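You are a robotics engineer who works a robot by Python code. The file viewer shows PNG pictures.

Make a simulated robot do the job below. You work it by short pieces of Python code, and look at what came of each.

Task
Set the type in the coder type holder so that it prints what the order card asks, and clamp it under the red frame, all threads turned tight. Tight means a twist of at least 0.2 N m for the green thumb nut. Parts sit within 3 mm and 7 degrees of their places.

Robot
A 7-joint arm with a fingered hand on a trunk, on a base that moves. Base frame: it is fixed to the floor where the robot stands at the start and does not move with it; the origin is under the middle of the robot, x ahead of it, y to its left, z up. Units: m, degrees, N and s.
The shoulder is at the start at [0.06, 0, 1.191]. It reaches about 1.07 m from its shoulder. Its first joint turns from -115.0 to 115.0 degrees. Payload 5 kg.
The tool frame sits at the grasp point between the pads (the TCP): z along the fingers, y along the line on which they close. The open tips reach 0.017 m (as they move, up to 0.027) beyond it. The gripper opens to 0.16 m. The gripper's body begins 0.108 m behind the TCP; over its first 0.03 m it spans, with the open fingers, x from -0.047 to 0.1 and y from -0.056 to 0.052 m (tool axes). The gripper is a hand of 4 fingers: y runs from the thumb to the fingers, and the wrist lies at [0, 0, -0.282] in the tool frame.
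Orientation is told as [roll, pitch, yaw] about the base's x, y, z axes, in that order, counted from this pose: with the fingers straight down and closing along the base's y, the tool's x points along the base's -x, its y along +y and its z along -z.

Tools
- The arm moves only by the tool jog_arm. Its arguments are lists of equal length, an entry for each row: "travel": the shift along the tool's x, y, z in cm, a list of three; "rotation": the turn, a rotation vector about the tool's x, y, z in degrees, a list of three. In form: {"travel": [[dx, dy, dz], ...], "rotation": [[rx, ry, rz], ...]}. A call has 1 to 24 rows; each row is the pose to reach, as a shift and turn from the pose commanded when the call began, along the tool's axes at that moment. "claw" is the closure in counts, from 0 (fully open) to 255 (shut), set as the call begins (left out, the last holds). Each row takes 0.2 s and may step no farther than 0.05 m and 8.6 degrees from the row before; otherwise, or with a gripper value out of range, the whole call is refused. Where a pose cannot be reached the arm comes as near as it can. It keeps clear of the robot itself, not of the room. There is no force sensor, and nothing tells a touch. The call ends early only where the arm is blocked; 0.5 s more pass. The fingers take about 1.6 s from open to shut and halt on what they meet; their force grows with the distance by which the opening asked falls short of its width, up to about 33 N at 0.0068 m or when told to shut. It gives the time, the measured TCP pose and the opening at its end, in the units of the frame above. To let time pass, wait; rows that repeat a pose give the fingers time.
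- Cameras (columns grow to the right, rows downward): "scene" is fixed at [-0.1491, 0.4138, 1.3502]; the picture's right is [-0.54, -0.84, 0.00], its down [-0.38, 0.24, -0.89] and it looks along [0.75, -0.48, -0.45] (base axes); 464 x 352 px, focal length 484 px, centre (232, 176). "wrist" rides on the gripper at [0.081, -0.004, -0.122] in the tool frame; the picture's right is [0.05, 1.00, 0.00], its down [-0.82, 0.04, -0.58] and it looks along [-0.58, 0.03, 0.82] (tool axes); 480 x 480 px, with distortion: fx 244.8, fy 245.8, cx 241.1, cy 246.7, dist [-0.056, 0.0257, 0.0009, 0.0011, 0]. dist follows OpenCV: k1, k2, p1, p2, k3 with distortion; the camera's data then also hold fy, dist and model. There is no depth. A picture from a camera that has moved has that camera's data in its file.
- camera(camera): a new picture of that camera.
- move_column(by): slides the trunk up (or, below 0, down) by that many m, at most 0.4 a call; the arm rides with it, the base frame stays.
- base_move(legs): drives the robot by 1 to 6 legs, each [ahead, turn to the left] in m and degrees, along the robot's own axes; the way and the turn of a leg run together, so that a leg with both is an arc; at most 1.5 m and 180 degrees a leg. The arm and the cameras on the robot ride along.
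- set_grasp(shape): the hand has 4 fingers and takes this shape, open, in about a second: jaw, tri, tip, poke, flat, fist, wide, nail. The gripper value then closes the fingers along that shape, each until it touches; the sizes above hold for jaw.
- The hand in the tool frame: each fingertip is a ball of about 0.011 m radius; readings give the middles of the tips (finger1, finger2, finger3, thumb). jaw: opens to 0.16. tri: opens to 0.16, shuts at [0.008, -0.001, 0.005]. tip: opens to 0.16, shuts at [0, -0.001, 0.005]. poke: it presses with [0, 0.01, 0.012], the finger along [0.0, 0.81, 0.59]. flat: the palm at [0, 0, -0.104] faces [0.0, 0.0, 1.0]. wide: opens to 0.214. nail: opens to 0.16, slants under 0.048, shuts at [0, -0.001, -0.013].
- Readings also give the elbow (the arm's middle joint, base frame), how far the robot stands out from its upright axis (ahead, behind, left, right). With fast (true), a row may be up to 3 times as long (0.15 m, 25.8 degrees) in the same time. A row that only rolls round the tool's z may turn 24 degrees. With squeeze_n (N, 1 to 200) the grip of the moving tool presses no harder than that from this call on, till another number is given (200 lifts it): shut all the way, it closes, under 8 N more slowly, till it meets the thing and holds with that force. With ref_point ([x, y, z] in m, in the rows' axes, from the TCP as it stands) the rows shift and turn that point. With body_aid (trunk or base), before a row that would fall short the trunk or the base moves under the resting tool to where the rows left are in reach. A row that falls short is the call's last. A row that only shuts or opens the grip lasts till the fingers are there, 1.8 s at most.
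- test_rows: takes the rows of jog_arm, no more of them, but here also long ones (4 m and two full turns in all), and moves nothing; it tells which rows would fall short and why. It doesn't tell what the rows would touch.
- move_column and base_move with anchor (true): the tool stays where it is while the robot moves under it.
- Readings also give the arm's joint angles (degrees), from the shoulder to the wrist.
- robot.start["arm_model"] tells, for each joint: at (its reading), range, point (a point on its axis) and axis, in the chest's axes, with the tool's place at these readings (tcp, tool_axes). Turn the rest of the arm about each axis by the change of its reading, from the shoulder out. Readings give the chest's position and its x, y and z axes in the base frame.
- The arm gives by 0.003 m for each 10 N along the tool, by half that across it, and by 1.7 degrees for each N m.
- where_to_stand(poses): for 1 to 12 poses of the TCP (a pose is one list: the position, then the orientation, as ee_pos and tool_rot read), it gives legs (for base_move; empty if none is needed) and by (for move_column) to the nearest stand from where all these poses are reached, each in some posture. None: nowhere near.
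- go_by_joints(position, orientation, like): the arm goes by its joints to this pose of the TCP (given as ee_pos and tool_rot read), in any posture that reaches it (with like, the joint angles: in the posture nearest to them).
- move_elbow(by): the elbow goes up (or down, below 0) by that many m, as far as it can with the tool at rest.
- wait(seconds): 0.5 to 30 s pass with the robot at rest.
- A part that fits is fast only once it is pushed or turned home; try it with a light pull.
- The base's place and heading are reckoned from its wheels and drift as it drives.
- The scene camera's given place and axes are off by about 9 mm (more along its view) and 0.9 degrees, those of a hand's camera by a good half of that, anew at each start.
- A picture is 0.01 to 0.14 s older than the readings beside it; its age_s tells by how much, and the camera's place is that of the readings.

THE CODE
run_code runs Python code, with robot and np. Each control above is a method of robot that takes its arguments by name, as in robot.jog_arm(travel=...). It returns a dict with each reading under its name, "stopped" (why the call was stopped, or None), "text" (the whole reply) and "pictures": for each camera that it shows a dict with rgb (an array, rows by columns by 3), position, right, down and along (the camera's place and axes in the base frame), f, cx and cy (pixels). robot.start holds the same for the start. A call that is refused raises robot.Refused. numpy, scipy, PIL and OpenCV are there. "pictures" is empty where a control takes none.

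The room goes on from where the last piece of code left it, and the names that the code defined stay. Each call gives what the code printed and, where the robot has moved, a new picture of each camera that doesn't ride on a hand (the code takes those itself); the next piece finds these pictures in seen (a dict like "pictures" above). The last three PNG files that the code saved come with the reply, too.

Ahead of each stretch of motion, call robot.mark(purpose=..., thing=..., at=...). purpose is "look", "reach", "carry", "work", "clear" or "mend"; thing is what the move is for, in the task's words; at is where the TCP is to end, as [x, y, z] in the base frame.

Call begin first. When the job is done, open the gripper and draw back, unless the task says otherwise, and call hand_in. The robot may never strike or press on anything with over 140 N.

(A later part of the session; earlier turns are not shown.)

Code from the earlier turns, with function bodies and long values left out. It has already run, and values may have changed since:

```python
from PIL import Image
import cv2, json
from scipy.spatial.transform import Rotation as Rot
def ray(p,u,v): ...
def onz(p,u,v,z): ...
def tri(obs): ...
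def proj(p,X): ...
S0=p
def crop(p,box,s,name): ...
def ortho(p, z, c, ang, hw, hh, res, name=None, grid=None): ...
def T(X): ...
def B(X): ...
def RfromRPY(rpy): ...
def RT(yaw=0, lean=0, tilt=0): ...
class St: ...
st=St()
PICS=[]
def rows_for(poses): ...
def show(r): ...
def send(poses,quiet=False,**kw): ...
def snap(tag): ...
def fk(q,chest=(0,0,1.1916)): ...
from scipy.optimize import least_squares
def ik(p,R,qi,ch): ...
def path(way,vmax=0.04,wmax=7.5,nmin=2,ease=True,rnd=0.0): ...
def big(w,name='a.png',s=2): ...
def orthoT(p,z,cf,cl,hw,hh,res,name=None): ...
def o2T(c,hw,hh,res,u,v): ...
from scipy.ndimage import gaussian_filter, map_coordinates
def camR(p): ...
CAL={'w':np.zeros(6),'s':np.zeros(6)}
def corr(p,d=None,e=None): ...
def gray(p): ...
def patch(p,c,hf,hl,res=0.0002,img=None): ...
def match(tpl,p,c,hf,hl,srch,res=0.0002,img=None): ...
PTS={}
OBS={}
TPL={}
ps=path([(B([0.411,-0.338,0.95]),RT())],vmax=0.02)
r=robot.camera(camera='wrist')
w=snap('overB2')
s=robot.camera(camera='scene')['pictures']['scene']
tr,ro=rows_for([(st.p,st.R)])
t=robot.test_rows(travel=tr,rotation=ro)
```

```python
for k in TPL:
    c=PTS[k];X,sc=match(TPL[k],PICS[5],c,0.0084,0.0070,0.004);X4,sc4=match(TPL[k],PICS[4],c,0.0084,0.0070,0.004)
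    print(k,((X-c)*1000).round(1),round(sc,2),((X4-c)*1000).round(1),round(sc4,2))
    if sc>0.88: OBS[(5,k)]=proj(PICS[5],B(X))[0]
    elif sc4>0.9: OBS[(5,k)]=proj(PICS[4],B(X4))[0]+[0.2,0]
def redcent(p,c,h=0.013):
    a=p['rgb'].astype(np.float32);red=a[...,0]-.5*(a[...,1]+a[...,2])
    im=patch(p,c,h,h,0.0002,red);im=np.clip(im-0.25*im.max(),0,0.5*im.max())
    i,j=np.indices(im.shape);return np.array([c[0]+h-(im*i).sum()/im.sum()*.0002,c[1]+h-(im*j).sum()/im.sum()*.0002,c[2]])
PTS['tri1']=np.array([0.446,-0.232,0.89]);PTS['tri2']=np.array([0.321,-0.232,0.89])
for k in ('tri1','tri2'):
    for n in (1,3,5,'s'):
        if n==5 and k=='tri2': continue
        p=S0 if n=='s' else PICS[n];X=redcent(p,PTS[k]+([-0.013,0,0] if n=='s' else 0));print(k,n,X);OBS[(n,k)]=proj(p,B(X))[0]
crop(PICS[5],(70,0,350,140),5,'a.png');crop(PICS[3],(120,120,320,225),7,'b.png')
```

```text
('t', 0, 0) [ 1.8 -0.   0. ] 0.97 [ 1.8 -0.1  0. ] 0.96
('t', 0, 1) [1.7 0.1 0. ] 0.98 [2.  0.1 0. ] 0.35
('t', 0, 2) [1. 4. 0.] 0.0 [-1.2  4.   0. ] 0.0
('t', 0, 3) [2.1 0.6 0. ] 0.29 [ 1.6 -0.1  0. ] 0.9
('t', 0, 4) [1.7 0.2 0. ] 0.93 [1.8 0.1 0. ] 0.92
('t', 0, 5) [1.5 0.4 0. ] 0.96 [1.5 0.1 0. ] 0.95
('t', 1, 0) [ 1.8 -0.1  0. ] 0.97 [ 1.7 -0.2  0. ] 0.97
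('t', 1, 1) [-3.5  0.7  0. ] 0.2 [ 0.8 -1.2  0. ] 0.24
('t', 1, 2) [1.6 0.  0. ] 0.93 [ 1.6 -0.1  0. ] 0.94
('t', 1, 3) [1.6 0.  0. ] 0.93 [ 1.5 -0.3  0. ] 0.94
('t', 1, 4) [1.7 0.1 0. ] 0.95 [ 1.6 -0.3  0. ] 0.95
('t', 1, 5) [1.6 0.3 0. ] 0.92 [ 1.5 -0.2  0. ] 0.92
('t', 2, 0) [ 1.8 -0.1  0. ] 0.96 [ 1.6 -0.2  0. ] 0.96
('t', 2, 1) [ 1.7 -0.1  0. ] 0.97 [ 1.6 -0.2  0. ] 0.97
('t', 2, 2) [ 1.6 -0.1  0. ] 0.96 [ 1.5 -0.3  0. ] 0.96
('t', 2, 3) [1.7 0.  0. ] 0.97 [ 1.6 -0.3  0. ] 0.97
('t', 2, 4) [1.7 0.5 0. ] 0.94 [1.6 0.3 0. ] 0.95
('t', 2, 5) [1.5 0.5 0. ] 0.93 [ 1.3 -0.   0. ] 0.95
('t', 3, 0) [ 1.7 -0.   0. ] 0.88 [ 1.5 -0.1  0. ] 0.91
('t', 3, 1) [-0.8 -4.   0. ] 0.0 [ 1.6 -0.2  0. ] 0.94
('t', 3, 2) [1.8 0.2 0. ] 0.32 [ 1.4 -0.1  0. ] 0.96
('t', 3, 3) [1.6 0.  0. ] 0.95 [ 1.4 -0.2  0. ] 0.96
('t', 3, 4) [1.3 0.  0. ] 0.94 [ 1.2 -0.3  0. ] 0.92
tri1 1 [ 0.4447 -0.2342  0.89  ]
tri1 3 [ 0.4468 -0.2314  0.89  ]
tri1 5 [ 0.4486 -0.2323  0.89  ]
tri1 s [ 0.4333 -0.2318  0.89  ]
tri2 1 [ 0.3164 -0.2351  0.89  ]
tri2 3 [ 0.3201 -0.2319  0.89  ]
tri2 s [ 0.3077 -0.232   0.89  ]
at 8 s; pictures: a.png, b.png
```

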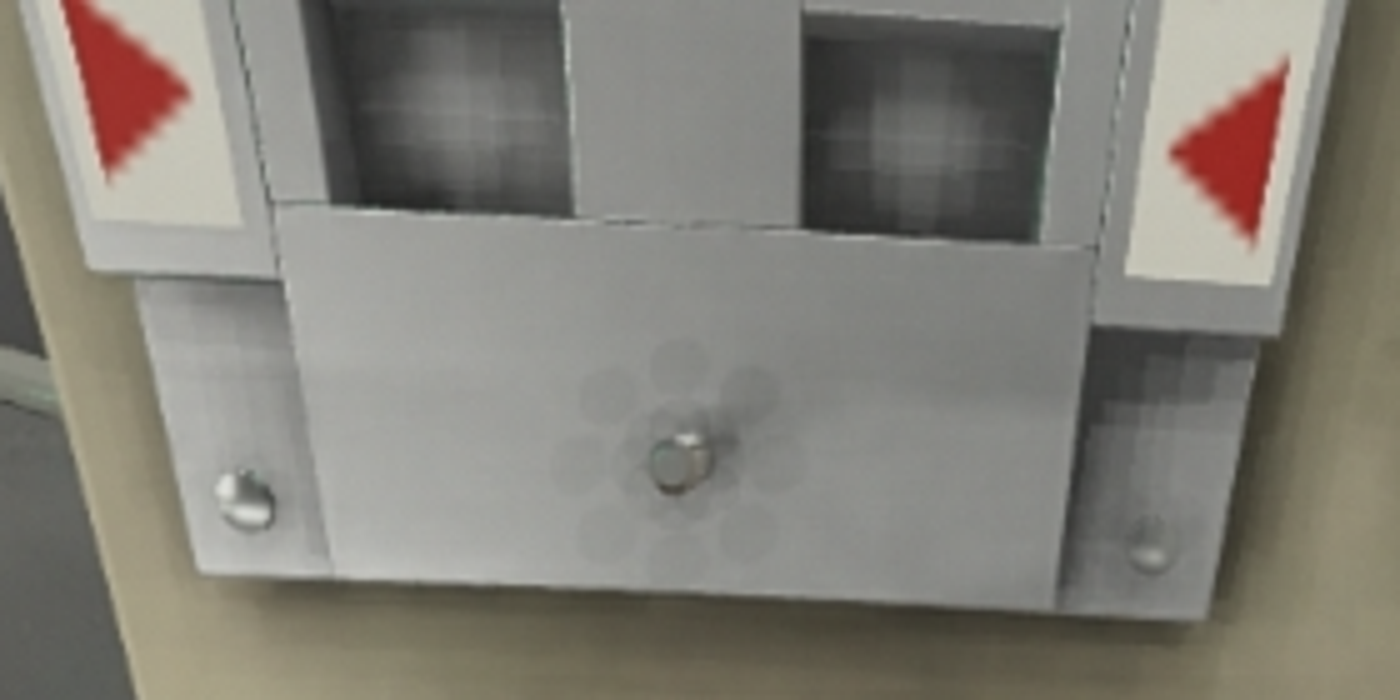

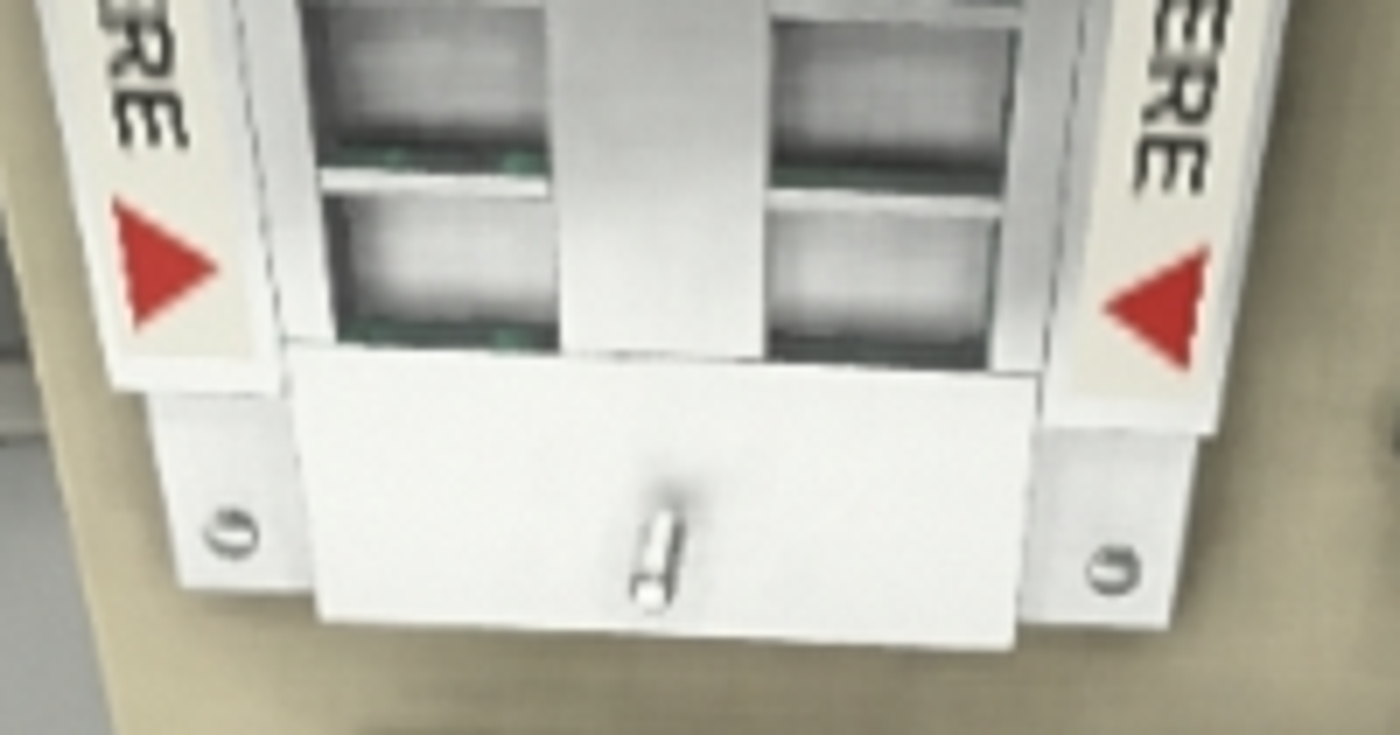

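```python
def c2p(box,s,u,v): return np.array([box[0]+(u+.5)/s-.5,box[1]+(v+.5)/s-.5])
b5=(70,0);b3=(120,120)
man={'p21a':((331,205),(334,342)),'p21b':((575,215),(560,352)),'p11a':((802,229),(766,360)),'p11b':((1040,242),(990,370)),
 'lab2':((88,269),(113,388)),'lab1':((1281,337),(1216,434)),'end2':((331,577),(319,621)),'end1':((1056,609),(1015,650)),
 'bas2':((198,574),(179,588)),'bas1':((1207,618),(1170,627)),'studR':((673,468),(651,593)),'scr2':((245,500),(231,534)),'scr1':((1150,546),(1114,570))}
for k,(a,b) in man.items():
    OBS[(5,k)]=c2p(b5,5,*a);OBS[(3,k)]=c2p(b3,7,*b);PTS[k]=T(tri([(PICS[5],*OBS[(5,k)]),(PICS[3],*OBS[(3,k)])])[0])
def getp(n): return S0 if n=='s' else PICS[n]
def BA(sp=0.0003,sr=0.0008,verbose=True):
    cnt={}
    for (n,k) in OBS: cnt[k]=cnt.get(k,0)+1
    keys=[k for k in PTS if cnt.get(k,0)>=2];ki={k:i for i,k in enumerate(keys)}
    views=sorted({n for n,k in OBS if n!='s'});vi={n:i for i,n in enumerate(views)}
    grp={n:([ki[k] for (m,k) in OBS if m==n and k in ki],np.array([OBS[(m,k)] for (m,k) in OBS if m==n and k in ki])) for n in views+['s']}
    tk=[ki[k] for k in keys if isinstance(k,tuple) and k[0]=='t' and k[2]<5]
    hk=[ki[k] for k in keys if k in ('tri1','tri2','p21a','p21b','p11a','p11b','lab1','lab2','end1','end2') or (isinstance(k,tuple) and k[0]=='h')]
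    def f(x):
        dw,ds=x[:6],x[6:12];E=x[12:12+6*len(views)].reshape(-1,6);X=x[12+6*len(views):].reshape(-1,3);XB=B(X);res=[]
        for n,(idx,uv) in grp.items():
            if len(idx)==0: continue
            q=corr(S0,ds,np.zeros(6)) if n=='s' else corr(PICS[n],dw,E[vi[n]])
            res.append(((proj(q,XB[idx])-uv)/0.25).ravel())
        res+=[dw[:3]/0.004,dw[3:]/0.007,ds[:3]/0.008,ds[3:]/0.012,(E[:,:3]/sp).ravel(),(E[:,3:]/sr).ravel(),(X[tk,2]-X[tk,2].mean())/0.0001,(X[hk,2]-X[hk,2].mean())/0.0003]
        return np.concatenate(res)
    x0=np.r_[CAL['w'],CAL['s'],np.zeros(6*len(views)),np.array([PTS[k] for k in keys]).ravel()]
    s=least_squares(f,x0,loss='soft_l1',f_scale=2,x_scale=0.001)
    x=s.x;cov=np.linalg.inv(s.jac.T@s.jac);sd=np.sqrt(np.diag(cov))
    E=x[12:12+6*len(views)].reshape(-1,6);X=x[12+6*len(views):].reshape(-1,3)
    if verbose:
        print('rms',np.sqrt(np.mean(s.fun**2)),'dw',x[:3]*1000,np.degrees(x[3:6]),'sd',sd[:3]*1000,np.degrees(sd[3:6]))
        for n in views: print(n,E[vi[n],:3]*1000,np.degrees(E[vi[n],3:]))
    return x[:6],x[6:12],{n:E[vi[n]] for n in views},{k:X[ki[k]] for k in keys}
dw,ds,E,XS=BA()
for k,v in XS.items(): print(k,v)
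```

```text
rms 0.4139266977508514 dw [-3.4813  2.4196  3.1261] [ 0.0539  0.2528 -0.5831] sd [1.9254 2.692  3.478 ] [0.0846 0.1533 0.2161]
1 [-0.0304 -0.2761 -0.1722] [-0.0545  0.0345 -0.0359]
2 [0.0553 0.2796 0.4612] [ 0.0544 -0.0861  0.0277]
3 [ 0.2595  0.255  -0.001 ] [ 0.0342  0.0019 -0.0005]
5 [-0.283  -0.2665 -0.2194] [-0.0065  0.0161  0.0143]
('t', 0, 0) [ 0.517  -0.341   0.9078]
('t', 0, 1) [ 0.5173 -0.3746  0.9078]
('t', 0, 2) [ 0.5176 -0.4085  0.9078]
('t', 0, 3) [ 0.5182 -0.4426  0.9078]
('t', 0, 4) [ 0.5184 -0.4766  0.9078]
('t', 0, 5) [ 0.5185 -0.513   0.9079]
('t', 1, 0) [ 0.4639 -0.3417  0.9078]
('t', 1, 1) [ 0.4641 -0.3755  0.9078]
('t', 1, 2) [ 0.4645 -0.4092  0.9078]
('t', 1, 3) [ 0.4648 -0.4433  0.9078]
('t', 1, 4) [ 0.4652 -0.4774  0.9078]
('t', 1, 5) [ 0.4656 -0.5201  0.9077]
('t', 2, 0) [ 0.4103 -0.3424  0.9078]
('t', 2, 1) [ 0.4106 -0.3762  0.9078]
('t', 2, 2) [ 0.4109 -0.41    0.9078]
('t', 2, 3) [ 0.4113 -0.4441  0.9078]
('t', 2, 4) [ 0.4117 -0.4779  0.9078]
('t', 2, 5) [ 0.4119 -0.5121  0.908 ]
('t', 3, 0) [ 0.3561 -0.3429  0.9078]
('t', 3, 1) [ 0.3566 -0.3767  0.9078]
('t', 3, 2) [ 0.3568 -0.4106  0.9078]
('t', 3, 3) [ 0.3572 -0.4448  0.9078]
('t', 3, 4) [ 0.3575 -0.479   0.9078]
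tri1 [ 0.4448 -0.2354  0.8856]
tri2 [ 0.3162 -0.2373  0.8856]
p21a [ 0.3381 -0.2463  0.8854]
p21b [ 0.3674 -0.2457  0.8856]
p11a [ 0.3944 -0.2454  0.8855]
p11b [ 0.4233 -0.2448  0.8855]
lab2 [ 0.3073 -0.254   0.8855]
lab1 [ 0.4546 -0.252   0.8853]
end2 [ 0.3313 -0.2865  0.8856]
end1 [ 0.4312 -0.2849  0.8856]
bas2 [ 0.3068 -0.2888  0.8731]
bas1 [ 0.4557 -0.2861  0.873 ]
studR [ 0.3811 -0.2701  0.9047]
scr2 [ 0.3166 -0.2787  0.875 ]
scr1 [ 0.4455 -0.2773  0.8733]
at 8 s; pictures: none, as the robot has not moved
```

```python
def toolcam(p,d=None):
    """camera (corrected) in the tool frame"""
    q=corr(p,d,np.zeros(6))
    q2=dict(q);q2.update(position=CP0+CR0@(CAL['w'] if d is None else d)[:3]);R=CR0@Rot.from_rotvec((CAL['w'] if d is None else d)[3:]).as_matrix()
    q2.update(right=R[:,0],down=R[:,1],along=R[:,2]);return q2
cps=[];crs=[]
for p in PICS:
    Rt=RfromRPY(p['rpy']);cps.append(Rt.T@(p['position']-p['ee']));crs.append(Rt.T@camR(p));print(p['tag'],cps[-1],np.degrees(Rot.from_matrix(crs[-1]).as_rotvec()))
CP0=cps[0];CR0=crs[0]
CAL['w']=dw;CAL['s']=ds
def draw(p,box,s,pts=(),circ=(),lines=()):
    im=np.array(Image.fromarray(p['rgb']).crop(box).resize(((box[2]-box[0])*s,(box[3]-box[1])*s),Image.BICUBIC))
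    f=lambda uv:tuple(int(round(x)) for x in ((np.array(uv)-box[:2]+.5)*s-.5))
    for uv in pts: cv2.drawMarker(im,f(uv),(255,0,0),cv2.MARKER_CROSS,10,1)
    for L in lines:
        for a,b in zip(L[:-1],L[1:]): cv2.line(im,f(a),f(b),(0,255,255),1,cv2.LINE_AA)
    return im
def ballsil(q,c,r):
    d=c-q['position'];D=np.linalg.norm(d);d/=D;a=np.cross(d,[0,1,0.1]);a/=np.linalg.norm(a);b=np.cross(d,a)
    rr=r*np.sqrt(1-r*r/D/D);cc=c-d*r*r/D;t=np.linspace(0,2*np.pi,41)
    return proj(q,cc+rr*(np.outer(np.cos(t),a)+np.outer(np.sin(t),b)))
q=toolcam(PICS[3]);print(q['position'])
tp=PICS[3]['tips']
a=draw(PICS[3],(40,190,130,270),7,lines=[ballsil(q,tp[3],.012)]);b=draw(PICS[3],(355,205,445,285),7,lines=[ballsil(q,tp[1],.011)])
c=draw(PICS[5],(120,200,210,280),7,lines=[ballsil(q,np.array([0,-.034,.004]),.012)]);d=draw(PICS[5],(265,205,355,285),7,lines=[ballsil(q,np.array([0,.027,.006]),.011)])
Image.fromarray(np.vstack([np.hstack([a,b]),np.hstack([c,d])])).save('a.png')
```

```text
start [ 0.0813 -0.0047 -0.1221] [-28.1667 -26.7215  83.9974]
tipopen [ 0.0813 -0.0048 -0.1221] [-28.1758 -26.712   83.9946]
low [ 0.0801 -0.0066 -0.1215] [-28.0624 -26.6428  84.0482]
over1 [ 0.0804 -0.0047 -0.1232] [-27.974  -26.7718  84.029 ]
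overB [ 0.0804 -0.003  -0.1231] [-27.8965 -26.6885  84.0743]
overB2 [ 0.0808 -0.0031 -0.123 ] [-27.974  -26.7261  84.0493]
[ 0.0773 -0.008  -0.1209]
at 8 s; pictures: a.png
```

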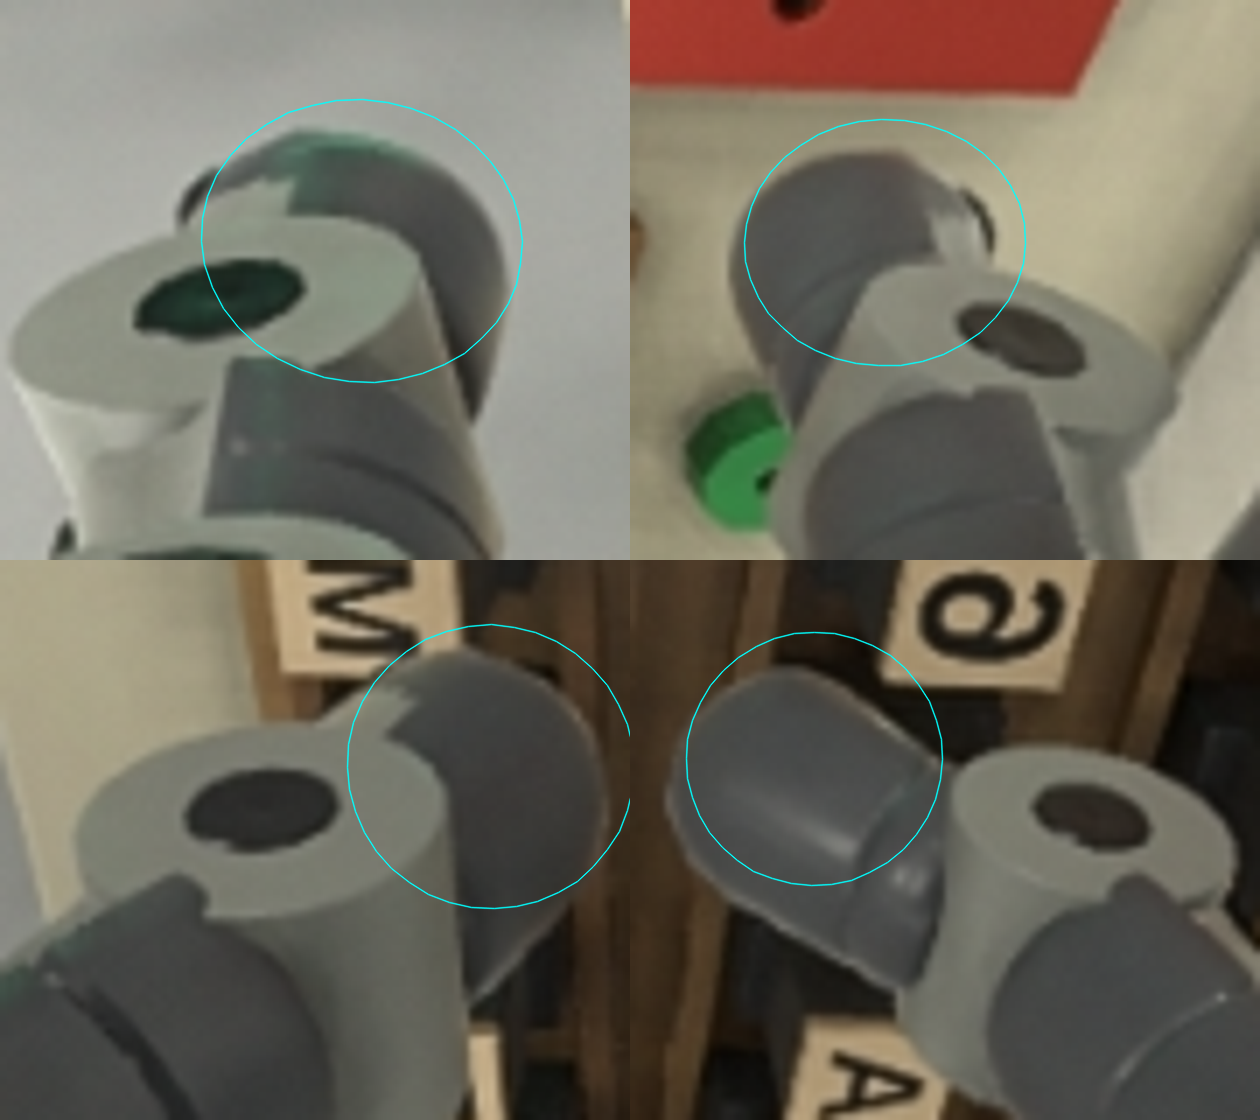

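```python
for p in PICS:
    p['given']={k:np.array(p[k]) for k in ('position','right','down','along')}
CP0=np.array([0.0807,-0.0044,-0.1224]);CR0=Rot.from_matrix(np.array(crs)).mean().as_matrix()
def setsrc(p,src):
    if src=='given': p.update(p['given']);return
    if src=='ee': o,R=p['ee'],RfromRPY(p['rpy'])
    if src=='cmd': o,R=p['cp'],p['cR']
    if src=='mix': o,R=p['ee'],p['cR']
    Rc=R@CR0;p.update(position=o+R@CP0,right=Rc[:,0],down=Rc[:,1],along=Rc[:,2])
for src in ('given','ee','cmd','mix'):
    for p in PICS: setsrc(p,src)
    print(src);dw,ds,E,XS=BA(0.0002,0.0004);print(XS[('t',2,0)],XS['p11a'],XS['studR'])
for p,l in zip([PICS[3],PICS[5]],st.log):
    q=np.array(l[2]['joint angles']);a,b,_=fk(q,l[2]['chest position']);print(T(a),T(p['ee']),T(p['cp']),T(p['given']['position']-p['cR']@CP0))
```

```text
given
rms 0.520532957550942 dw [-5.2684  1.8926  2.7279] [ 0.0218  0.3794 -0.7926] sd [1.5129 2.5456 3.3878] [0.0762 0.1214 0.1729]
1 [-0.0597 -0.3424 -0.1855] [-0.0347  0.0231 -0.0218]
2 [0.0744 0.3382 0.763 ] [ 0.0345 -0.0515  0.0181]
3 [ 0.1086  0.2139 -0.0427] [ 0.0166  0.0008 -0.0016]
5 [-0.12   -0.2152 -0.1582] [-0.0042  0.0068  0.0066]
[ 0.4089 -0.342   0.9077] [ 0.3927 -0.245   0.8855] [ 0.3795 -0.2698  0.9047]
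ee
rms 0.35912287678015636 dw [0.4002 1.0331 1.8802] [ 0.0772 -0.0423 -0.0861] sd [1.3271 2.4462 3.2579] [0.0749 0.1084 0.1514]
1 [-0.1315  0.1832 -0.0461] [0.0113 0.0131 0.0183]
2 [ 0.1303 -0.1816  0.1056] [-0.0051 -0.019  -0.0216]
3 [ 0.0439 -0.0458  0.1296] [-0.005   0.003  -0.0021]
5 [-0.0406  0.0411 -0.204 ] [0.006  0.005  0.0048]
[ 0.4127 -0.3405  0.9071] [ 0.3978 -0.2432  0.8848] [ 0.3842 -0.2679  0.904 ]
cmd
rms 0.38730005722716554 dw [-0.8207  1.575   2.5033] [ 0.0591  0.0256 -0.1509] sd [1.3321 2.495  3.3348] [0.0743 0.1084 0.1526]
1 [-0.1665  0.0937 -0.079 ] [0.0045 0.0183 0.0136]
2 [ 0.1704 -0.0925  0.2107] [ 0.0023 -0.0301 -0.0165]
3 [ 0.0147  0.0637 -0.1243] [ 0.0023  0.0064 -0.0204]
5 [-0.0151 -0.0684  0.0071] [0.0009 0.004  0.0244]
[ 0.4127 -0.3417  0.9068] [ 0.3976 -0.2442  0.8847] [ 0.3841 -0.2689  0.9041]
mix
rms 0.39907929938725406 dw [1.5649 0.3826 1.4391] [ 0.0124 -0.1116  0.001 ] sd [1.3378 2.4252 3.2204] [0.0757 0.1088 0.1523]
1 [-0.1227  0.2034 -0.0522] [0.0137 0.0154 0.0178]
2 [ 0.1174 -0.2032  0.0316] [-0.0093 -0.009  -0.023 ]
3 [ 0.0185 -0.0569  0.2925] [-0.0174 -0.0046 -0.0202]
5 [-0.0113  0.0528 -0.2603] [0.0093 0.0051 0.0254]
[ 0.4137 -0.34    0.9068] [ 0.399  -0.2424  0.8847] [ 0.3853 -0.2671  0.904 ]
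[ 0.4085 -0.2508  0.9842] [ 0.4094 -0.2497  0.9841] [ 0.41  -0.25   0.985] [ 0.4095 -0.2495  0.9846]
[ 0.4094 -0.339   0.9495] [ 0.41   -0.338   0.9501] [ 0.411 -0.338  0.95 ] [ 0.4112 -0.3376  0.9506]
at 8 s; pictures: none, as the robot has not moved
```

```python
for p in PICS: setsrc(p,'ee')
def snap(tag):
    w=robot.camera(camera='wrist')['pictures']['wrist']
    w['tag']=tag; w['ee']=np.array(st.last['ee_pos']); w['rpy']=np.array(st.last['tool_rot']); w['tips']=np.array(st.last['fingertips']); w['width']=st.last['gripper_width']; w['cp']=st.p.copy(); w['cR']=st.R.copy()
    w['given']={k:np.array(w[k]) for k in ('position','right','down','along')}; setsrc(w,'ee')
    PICS.append(w); return w
bs=(130,190)
for k,uv in {'p11a':(787,243),'p11b':(688,222),'p21a':(995,293),'p21b':(888,268),'end1':(728,143),'end2':(1076,220),'studR':(876,146),'scr1':(663,181),'scr2':(1118,289)}.items(): OBS[('s',k)]=c2p(bs,7,*uv)
def tanimg(p):
    a=p['rgb'].astype(np.float32);return a[...,0]-a[...,2]
dw,ds,E,XS=BA(0.0003,0.0006);CAL['w']=dw;CAL['s']=ds;PTS.update(XS)
sq=corr(S0)
for k in TPL:
    if k[2]>3: continue
    tpl=gaussian_filter(patch(corr(PICS[3]),PTS[k],0.016,0.014),(5,12))
    X,sc=match(tpl,sq,PTS[k],0.016,0.014,0.008);print(k,((X-PTS[k])*1000).round(1),round(sc,2),end=' | ')
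    if sc>0.8: OBS[('s',k)]=proj(sq,B(X))[0]
print()
dw,ds,E,XS=BA(0.0003,0.0006);CAL['w']=dw;CAL['s']=ds;PTS.update(XS);print(ds)
for n in E: PICS[n]['e']=E[n]
sq=corr(S0);wq=corr(PICS[5]);Rt=RfromRPY(PICS[5]['rpy'])
for n,a,b in [('fDIP',(992,725),(338,650)),('fPIP',(1176,890),(288,490)),('tDIP',(472,706),(690,697)),('tPIP',(222,846),(780,570))]:
    X,e=tri([(wq,*c2p((0,0),3,*a)),(sq,*c2p((190,80),8,*b))]);print(n,Rt.T@(X-PICS[5]['ee']),np.round(e,4))
q=toolcam(PICS[3]);print(q['position'])
tp=PICS[3]['tips']
a=draw(PICS[3],(40,190,130,270),7,lines=[ballsil(q,tp[3],.012)]);b=draw(PICS[3],(355,205,445,285),7,lines=[ballsil(q,tp[1],.011)])
c=draw(PICS[5],(120,200,210,280),7,lines=[ballsil(q,np.array([0,-.034,.004]),.012)]);d=draw(PICS[5],(265,205,355,285),7,lines=[ballsil(q,np.array([0,.027,.006]),.011)])
Image.fromarray(np.vstack([np.hstack([a,b]),np.hstack([c,d])])).save('a.png')
orthoT(corr(PICS[5]),PTS[('t',2,0)][2],0.435,-0.37,0.06,0.11,0.0002,'b.png')
crop(PICS[5],(145,150,410,235),5,'c.png')
for k in [('t',2,0),'p11a','p11b','studR','bas1']: print(k,PTS[k])
```

```text
rms 0.3908185688591838 dw [0.5218 1.6409 1.5705] [ 0.0866 -0.0604 -0.0884] sd [1.5766 2.4864 3.2123] [0.0801 0.1277 0.1768]
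1 [-0.1279  0.2124 -0.0757] [0.0124 0.0138 0.0182]
2 [ 0.1262 -0.2082  0.1273] [-0.0058 -0.0239 -0.0243]
3 [ 0.072  -0.0384  0.1714] [-0.0034  0.0082 -0.0052]
5 [-0.0642  0.027  -0.2316] [0.0076 0.0032 0.0109]
('t', 0, 0) [0.2 0.6 0. ] 0.93 | ('t', 0, 1) [0.3 0.5 0. ] 0.9 | ('t', 0, 2) [0.6 1.  0. ] 0.93 | ('t', 0, 3) [0.6 0.7 0. ] 0.94 | ('t', 1, 0) [0.2 0.4 0. ] 0.92 | ('t', 1, 1) [0.4 0.3 0. ] 0.94 | ('t', 1, 2) [0.6 0.5 0. ] 0.92 | ('t', 1, 3) [1.  0.3 0. ] 0.92 | ('t', 2, 0) [ 0.4 -0.6  0. ] 0.92 | ('t', 2, 1) [ 0.8 -0.1  0. ] 0.91 | ('t', 2, 2) [ 1.1 -0.2  0. ] 0.93 | ('t', 2, 3) [1.3 0.2 0. ] 0.93 | ('t', 3, 0) [ 1.  -0.6  0. ] 0.8 | ('t', 3, 1) [ 1.4 -0.4  0. ] 0.78 | ('t', 3, 2) [1.4 0.1 0. ] 0.8 | ('t', 3, 3) [ 1.6 -0.3  0. ] 0.84 | 
rms 0.39093555241667344 dw [0.1561 1.5574 2.0601] [ 0.0859 -0.0392 -0.1387] sd [1.491  2.4207 3.1731] [0.0783 0.1217 0.1668]
1 [-0.1352  0.212  -0.0974] [0.0098 0.0147 0.0215]
2 [ 0.1326 -0.2089  0.1322] [-0.0055 -0.0242 -0.0243]
3 [ 0.0399 -0.0442  0.1923] [-0.0038  0.0076 -0.0093]
5 [-0.032   0.0306 -0.2366] [0.0087 0.0016 0.0125]
[-0.0046  0.0007 -0.0092  0.0025 -0.0082  0.0011]
fDIP [ 0.0092  0.0467 -0.0143] [0.0002 0.0002]
fPIP [ 0.0106  0.0591 -0.0543] [0.0001 0.0001]
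tDIP [ 0.0114 -0.0429 -0.0199] [0.0004 0.0004]
tPIP [ 0.0129 -0.0636 -0.0561] [0.0003 0.0003]
[ 0.0783 -0.0041 -0.1216]
('t', 2, 0) [ 0.4124 -0.341   0.9074]
p11a [ 0.3976 -0.2437  0.885 ]
p11b [ 0.4264 -0.2435  0.8849]
studR [ 0.3839 -0.2684  0.9041]
bas1 [ 0.4585 -0.2851  0.8725]
at 8 s; pictures: a.png, b.png, c.png
```

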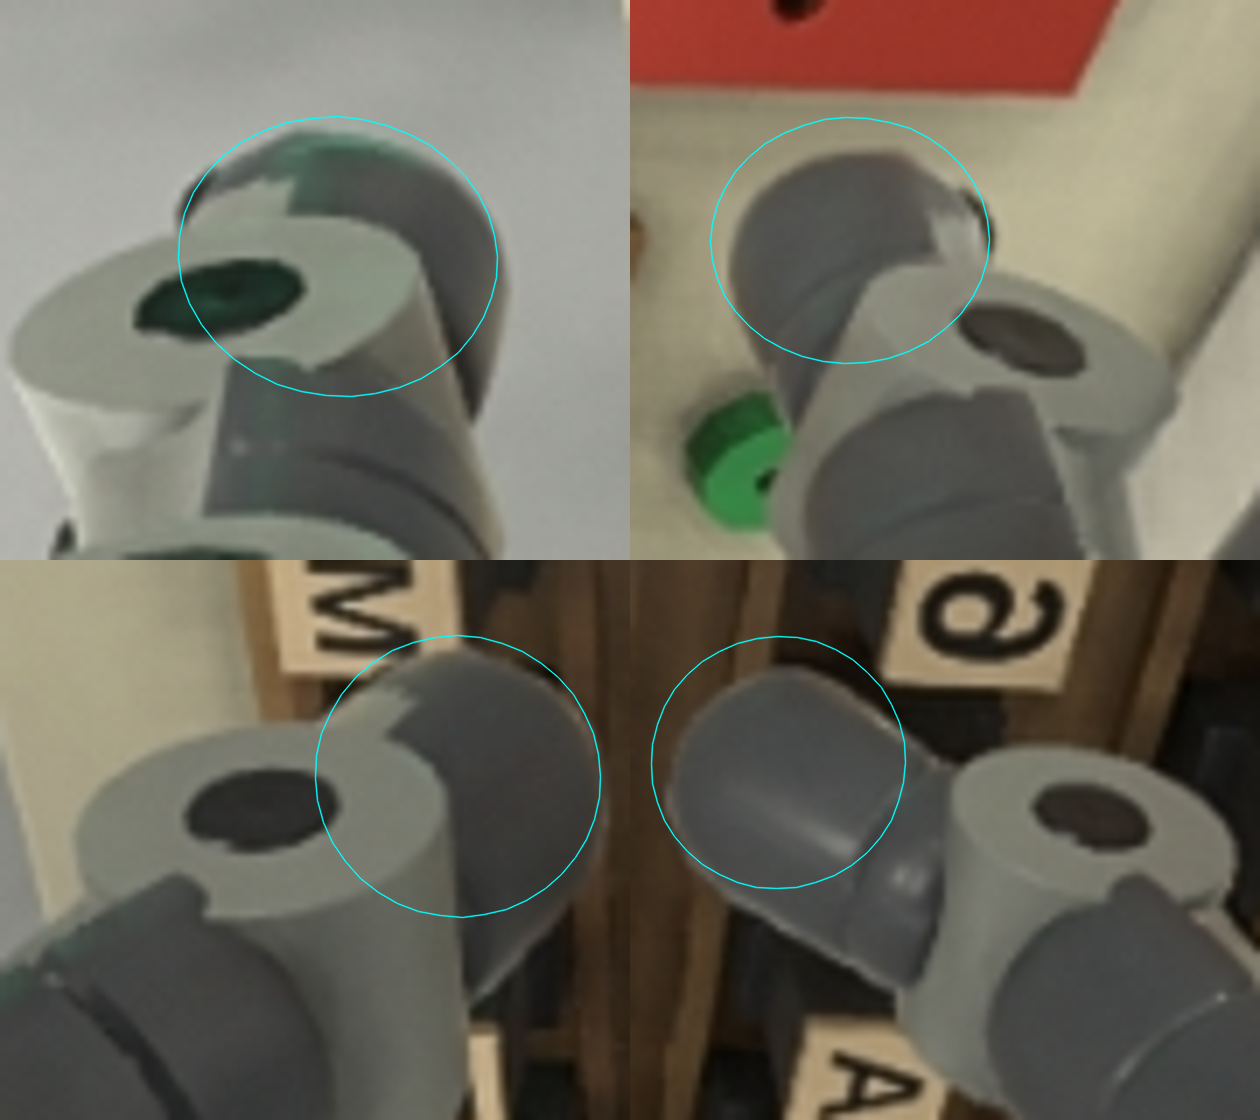

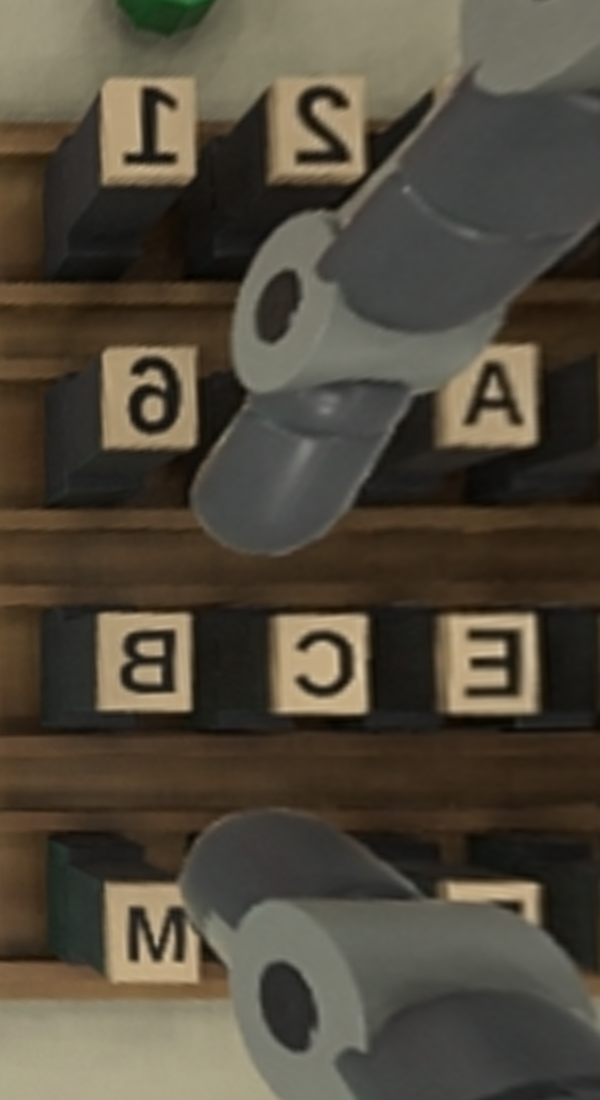

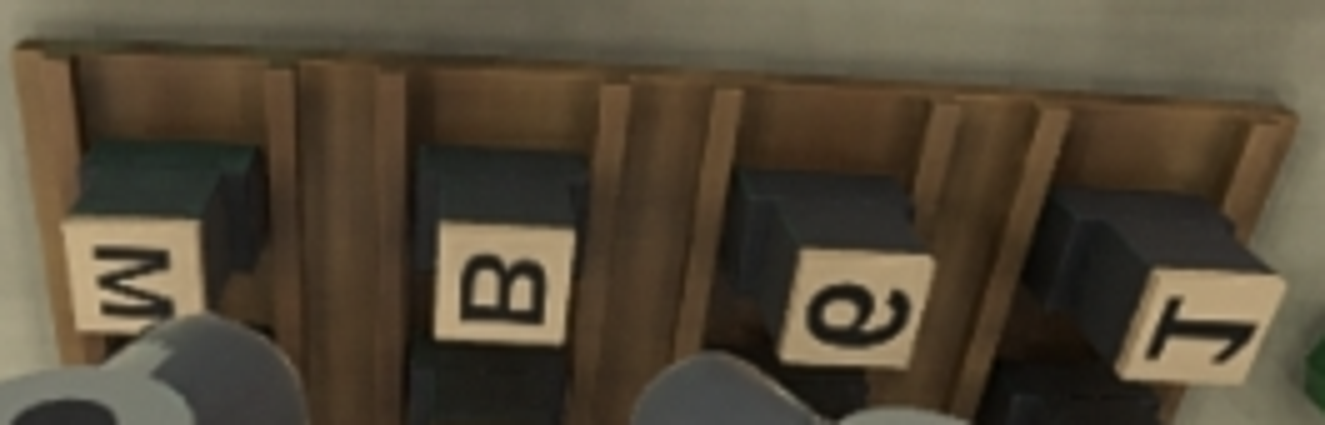

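```python
def rot2(a): a=np.radians(a);return np.array([[np.cos(a),-np.sin(a)],[np.sin(a),np.cos(a)]])
def edge(q,a,b,z,pol,srch=0.0015,img=None,res=0.00005,n=15):
    """straight edge a->b (table f,l) at height z; normal = left of a->b ; pol=+1: brighter along the normal. returns offset along the normal, strength"""
    a=np.array(a);b=np.array(b);t=(b-a)/np.linalg.norm(b-a);nv=np.array([-t[1],t[0]])
    s=np.arange(-srch-0.001,srch+0.001+1e-9,res);P=a+np.linspace(0,1,n)[:,None,None]*(b-a)+s[None,:,None]*nv
    uv=proj(q,B(np.concatenate([P,np.full(P.shape[:2]+(1,),z)],-1)).reshape(-1,3))
    if uv.min()<1 or uv.max()>478: return None
    im=gray(q) if img is None else img
    pr=map_coordinates(im,[uv[:,1],uv[:,0]],order=3,mode='nearest',prefilter=True).reshape(n,-1).mean(0)
    g=np.gradient(gaussian_filter(pr,3))*pol/res*0.001
    m=np.abs(s)<=srch;i=np.argmax(np.where(m,g,-1e9))
    return s[i],g[i],nv
def holder_edges(q,hp,z,pk=range(9),lines=(0,1)):
    """hp: f,l of the middle, yaw, pitch, half line gap, pocket half sizes"""
    f0,l0,yw,pit,gap,hf,hl=hp;Rm=rot2(yw);out=[]
    for ln in lines:
        for j in pk:
            c=np.array([gap*(1-2*ln),(j-4)*pit])
            for nm,a,b in (('+f',(hf,.6*hl),(hf,-.6*hl)),('-f',(-hf,-.6*hl),(-hf,.6*hl)),('+l',(-.7*hf,hl),(.7*hf,hl)),('-l',(.7*hf,-hl),(-.7*hf,-hl))):
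                A=np.array([f0,l0])+Rm@(c+a);Bb=np.array([f0,l0])+Rm@(c+b)
                e=edge(q,A,Bb,z,+1,srch=0.0011)
                if e is not None: out.append((ln,j,nm,(A+Bb)/2+e[0]*e[2],e[1],e[0]))
    return out
def hres(hp,ed):
    f0,l0,yw,pit,gap,hf,hl=hp;Rm=rot2(yw);r=[]
    for ln,j,nm,P,g,_ in ed:
        x=Rm.T@(P-[f0,l0])-[gap*(1-2*ln),(j-4)*pit]
        r.append({'+f':x[0]-hf,'-f':-x[0]-hf,'+l':x[1]-hl,'-l':-x[1]-hl}[nm])
    return np.array(r)
ZH=0.8850
HP=np.array([0.3832,-0.1468,0.5,0.0218,0.0282,0.0144,0.0096])
for it in range(3):
    ed=[e for e in holder_edges(corr(PICS[3]),HP,ZH) if e[4]>15]
    HP=least_squares(lambda h:hres(h,ed)*1e4,HP,loss='soft_l1',x_scale=[1e-3,1e-3,1,1e-4,1e-3,1e-3,1e-3]).x
    print(len(ed),np.round(HP,5).tolist(),hres(HP,ed).std())
for e,r_ in zip(ed,hres(HP,ed)): print(e[:3],round(e[4]),round(r_*1000,2),end=' | ')
ed5=holder_edges(corr(PICS[5]),HP,ZH);print('\n',[(e[:3],round(e[4]),round(e[5]*1000,2)) for e in ed5])
def pocket(ln,j,hp=None):
    hp=HP if hp is None else hp
    return hp[:2]+rot2(hp[2])@np.array([hp[4]*(1-2*ln),(j-4)*hp[3]])
print(pocket(0,0),pocket(1,0),pocket(1,8))
ZT=0.9074
def typefit(q,c,z,yaw=0.5,hf=0.010,hl=0.009,img=None,it=3,verbose=False):
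    c=np.array(c[:2],float)
    if img is None: img=q['rgb'][...,0].astype(np.float32)
    for _ in range(it):
        Rm=rot2(yaw);E_={}
        for nm,a,b in (('+fa',(hf,.75*hl),(hf,.1*hl)),('+fb',(hf,-.1*hl),(hf,-.75*hl)),('-fa',(-hf,.1*hl),(-hf,.75*hl)),('-fb',(-hf,-.75*hl),(-hf,-.1*hl)),('-la',(.8*hf,-hl),(.1*hf,-hl)),('-lb',(-.1*hf,-hl),(-.8*hf,-hl)),('+la',(.1*hf,hl),(.8*hf,hl)),('+lb',(-.8*hf,hl),(-.1*hf,hl))):
            e=edge(q,c+Rm@a,c+Rm@b,z,-1,srch=0.002 if _==0 else 0.0013,img=img);E_[nm]=e[:2]
        o={k:v[0] for k,v in E_.items()}
        df=(o['+fa']+o['+fb']-o['-fa']-o['-fb'])/4;dl=-(o['-la']+o['-lb'])/2
        dy=np.degrees(((o['-lb']-o['-la'])+(o['+la']-o['+lb']))/2/(0.9*hf))
        c=c+Rm@[df,dl];yaw+=dy
    wf=2*hf+(o['+fa']+o['+fb']+o['-fa']+o['-fb'])/2;wl=2*hl+(o['+la']+o['+lb']+o['-la']+o['-lb'])/2
    if verbose: print({k:(round(v[0]*1000,2),round(v[1])) for k,v in E_.items()})
    return c,yaw,wf,wl
for k in [('t',2,0),('t',2,1),('t',1,0),('t',0,0),('t',2,2),('t',2,3)]:
    for n in (3,5): print(k,n,typefit(corr(PICS[n]),PTS[k],ZT))
```

```text
42 [0.38314, -0.14684, 0.32434, 0.02188, 0.02785, 0.01457, 0.00958] 0.00012628852492742928
42 [0.38313, -0.14684, 0.3143, 0.02188, 0.02784, 0.01457, 0.00958] 0.00013268677225446212
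42 [0.38314, -0.14684, 0.3146, 0.02188, 0.02784, 0.01457, 0.00958] 0.0001300717098531662
(0, 0, '+f') 74 0.19 | (0, 0, '-f') 92 0.3 | (0, 0, '+l') 27 0.3 | (0, 0, '-l') 132 0.1 | (0, 1, '+f') 100 0.14 | (0, 1, '-f') 65 -0.05 | (0, 1, '+l') 41 0.0 | (0, 1, '-l') 114 0.05 | (0, 2, '+f') 69 -0.11 | (0, 2, '-f') 73 0.15 | (0, 2, '+l') 85 -0.05 | (0, 2, '-l') 78 0.05 | (0, 3, '+f') 74 -0.06 | (0, 3, '-f') 77 -0.05 | (0, 3, '+l') 89 -0.0 | (0, 3, '-l') 114 -0.1 | (0, 4, '+f') 85 -0.06 | (0, 4, '-f') 82 -0.25 | (0, 4, '+l') 118 -0.1 | (0, 4, '-l') 112 -0.15 | (0, 5, '-l') 151 -0.05 | (1, 0, '+f') 62 0.35 | (1, 0, '-f') 110 0.1 | (1, 0, '+l') 33 0.25 | (1, 0, '-l') 117 0.19 | (1, 1, '+f') 37 -0.0 | (1, 1, '-f') 99 0.05 | (1, 1, '+l') 52 0.1 | (1, 1, '-l') 117 0.05 | (1, 2, '+f') 72 -0.05 | (1, 2, '-f') 101 -0.0 | (1, 2, '+l') 82 0.0 | (1, 2, '-l') 92 -0.0 | (1, 3, '+f') 69 -0.0 | (1, 3, '-f') 100 -0.05 | (1, 3, '+l') 107 -0.1 | (1, 3, '-l') 119 -0.15 | (1, 4, '+f') 85 -0.05 | (1, 4, '-f') 99 -0.1 | (1, 4, '+l') 104 -0.1 | (1, 4, '-l') 157 -0.05 | (1, 5, '-l') 132 0.05 | 
 [((0, 0, '+f'), 112, np.float64(0.0)), ((0, 0, '-f'), 90, np.float64(-0.2)), ((0, 0, '-l'), 139, np.float64(0.05)), ((1, 0, '+f'), 95, np.float64(-0.1)), ((1, 0, '-f'), 86, np.float64(0.15)), ((1, 0, '-l'), 158, np.float64(0.05))]
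[ 0.4115 -0.2342] [ 0.3558 -0.2345] [ 0.3548 -0.0595]
('t', 2, 0) 3 (array([ 0.4125, -0.3391]), np.float64(1.9323944878270618), np.float64(0.019700000000000013), np.float64(0.019225000000000013))
('t', 2, 0) 5 (array([ 0.4126, -0.3393]), np.float64(0.02253517072431277), np.float64(0.01947500000000001), np.float64(0.018725000000000012))
('t', 2, 1) 3 (array([ 0.412 , -0.3748]), np.float64(2.7281692032865403), np.float64(0.020075000000000013), np.float64(0.01787500000000001))
('t', 2, 1) 5 (array([ 0.4122, -0.3745]), np.float64(-4.752113122032557), np.float64(0.019825000000000013), np.float64(0.01855000000000001))
('t', 1, 0) 3 (array([ 0.4655, -0.3403]), np.float64(0.3408450569081043), np.float64(0.020100000000000014), np.float64(0.019250000000000014))
('t', 1, 0) 5 (array([ 0.4654, -0.3403]), np.float64(0.659154943091897), np.float64(0.020300000000000012), np.float64(0.01880000000000001))
('t', 0, 0) 3 (array([ 0.5189, -0.3403]), np.float64(-0.9323944878270616), np.float64(0.020975000000000014), np.float64(0.019250000000000014))
('t', 0, 0) 5 (array([ 0.5187, -0.3401]), np.float64(-0.4549296585513731), np.float64(0.021300000000000017), np.float64(0.018850000000000013))
('t', 2, 2) 3 (array([ 0.4123, -0.4084]), np.float64(2.8873241463784347), np.float64(0.01965000000000001), np.float64(0.018600000000000012))
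('t', 2, 2) 5 (array([ 0.4121, -0.4084]), np.float64(-0.4549296585513743), np.float64(0.01990000000000001), np.float64(0.01745000000000001))
('t', 2, 3) 3 (array([ 0.4124, -0.4423]), np.float64(3.2056340325622275), np.float64(0.019950000000000013), np.float64(0.01760000000000001))
('t', 2, 3) 5 (array([ 0.4125, -0.4427]), np.float64(-0.9323944878270616), np.float64(0.01975000000000001), np.float64(0.01800000000000001))
at 8 s; pictures: none, as the robot has not moved
```

```python
PIN=np.array([0,-0.001,0.005])
TILT=2.5
def pose(P,yaw=0.4,lean=0,tilt=None):
    R=RT(yaw,lean,TILT if tilt is None else tilt);return (B(P)-R@PIN,R)
def pinch_now(r=None):
    r=st.last if r is None else r
    return T(np.array(r['ee_pos'])+RfromRPY(r['tool_rot'])@PIN)
def tipsT(r=None):
    r=st.last if r is None else r
    return T(np.array(r['ee_pos'])+np.array(r['fingertips'])@RfromRPY(r['tool_rot']).T)
r=send(path([pose([0.4126,-0.3393,0.9235])],vmax=0.012),claw=212)
print(r['fingertips'],pinch_now(),tipsT())
w=snap('preB'); crop(w,(120,130,360,330),5,'a.png')
print(typefit(corr(w),PTS[('t',2,0)],ZT,verbose=True))
```

```text
t 8.9 T [ 0.4126 -0.3394  0.9277] cmd [ 0.4134 -0.3393  0.9285] rot [2.4, 0.0, -56.2] w 0.0276 stop None
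[[0.0302, 0.1219, -0.013], [-0.0003, 0.0244, 0.0061], [-0.0311, 0.1223, -0.013], [-0.0004, -0.0261, 0.0041]] [ 0.4118 -0.3394  0.9227] [[ 0.5336 -0.3081  0.9458]
 [ 0.4373 -0.3395  0.9226]
 [ 0.5345 -0.3694  0.9458]
 [ 0.3867 -0.34    0.9225]]
{'+fa': (np.float64(-0.45), 105), '+fb': (np.float64(-0.25), 105), '-fa': (np.float64(-0.35), 142), '-fb': (np.float64(-0.25), 90), '-la': (np.float64(-0.1), 99), '-lb': (np.float64(-0.1), 90), '+la': (np.float64(0.8), 110), '+lb': (np.float64(0.75), 127)}
(array([ 0.4122, -0.339 ]), np.float64(-1.0915494309189566), np.float64(0.01935000000000001), np.float64(0.01867500000000001))
at 9 s; pictures: scene, a.png
```

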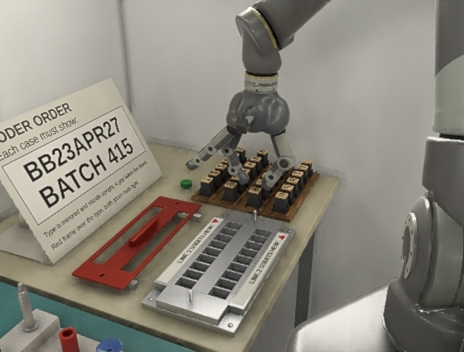

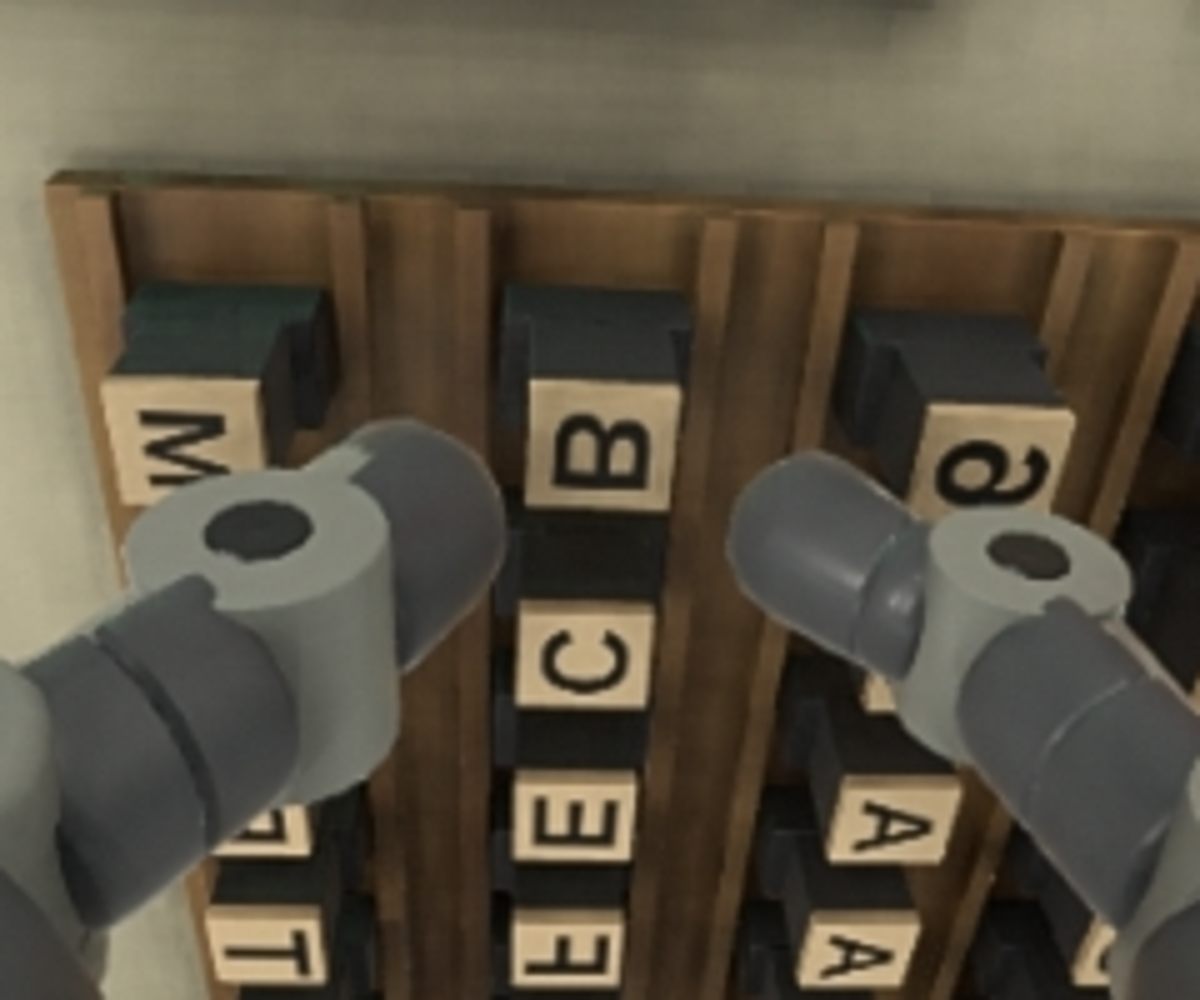

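```python
q=toolcam(PICS[6]);wq=corr(PICS[6])
def onx(q,u,v,x): o,d=ray(q,u,v);return o+d*(x-o[0])/d[0]
for n,uv,x in [('fapex',(729,545),0),('tapex',(506,530),0),('fDIP',(1028,556),.0092),('tDIP',(258,530),.0114),('fback1',(830,456),.004),('fback2',(915,515),.004),('ffront',(800,635),-.004)]:
    print(n,onx(q,*c2p((120,130),5,*uv),x))
print(proj(q,PIN))
s=robot.camera(camera='scene')['pictures']['scene'];sq=corr(s);tp=B(tipsT())
Image.fromarray(draw(s,(180,130,310,220),10,lines=[ballsil(sq,t,.011) for t in tp])).save('a.png')
crop(PICS[6],(215,180,265,240),16,'b.png')
```

```text
fapex [ 0.      0.0141 -0.0008]
tapex [ 0.     -0.0123  0.0002]
fDIP [ 0.0092  0.0438 -0.0144]
tDIP [ 0.0114 -0.0356 -0.0196]
fback1 [0.004  0.0277 0.0148]
fback2 [0.004  0.0359 0.0014]
ffront [-0.004   0.0216 -0.0124]
[[239.967  232.1695]]
at 9 s; pictures: a.png, b.png
```

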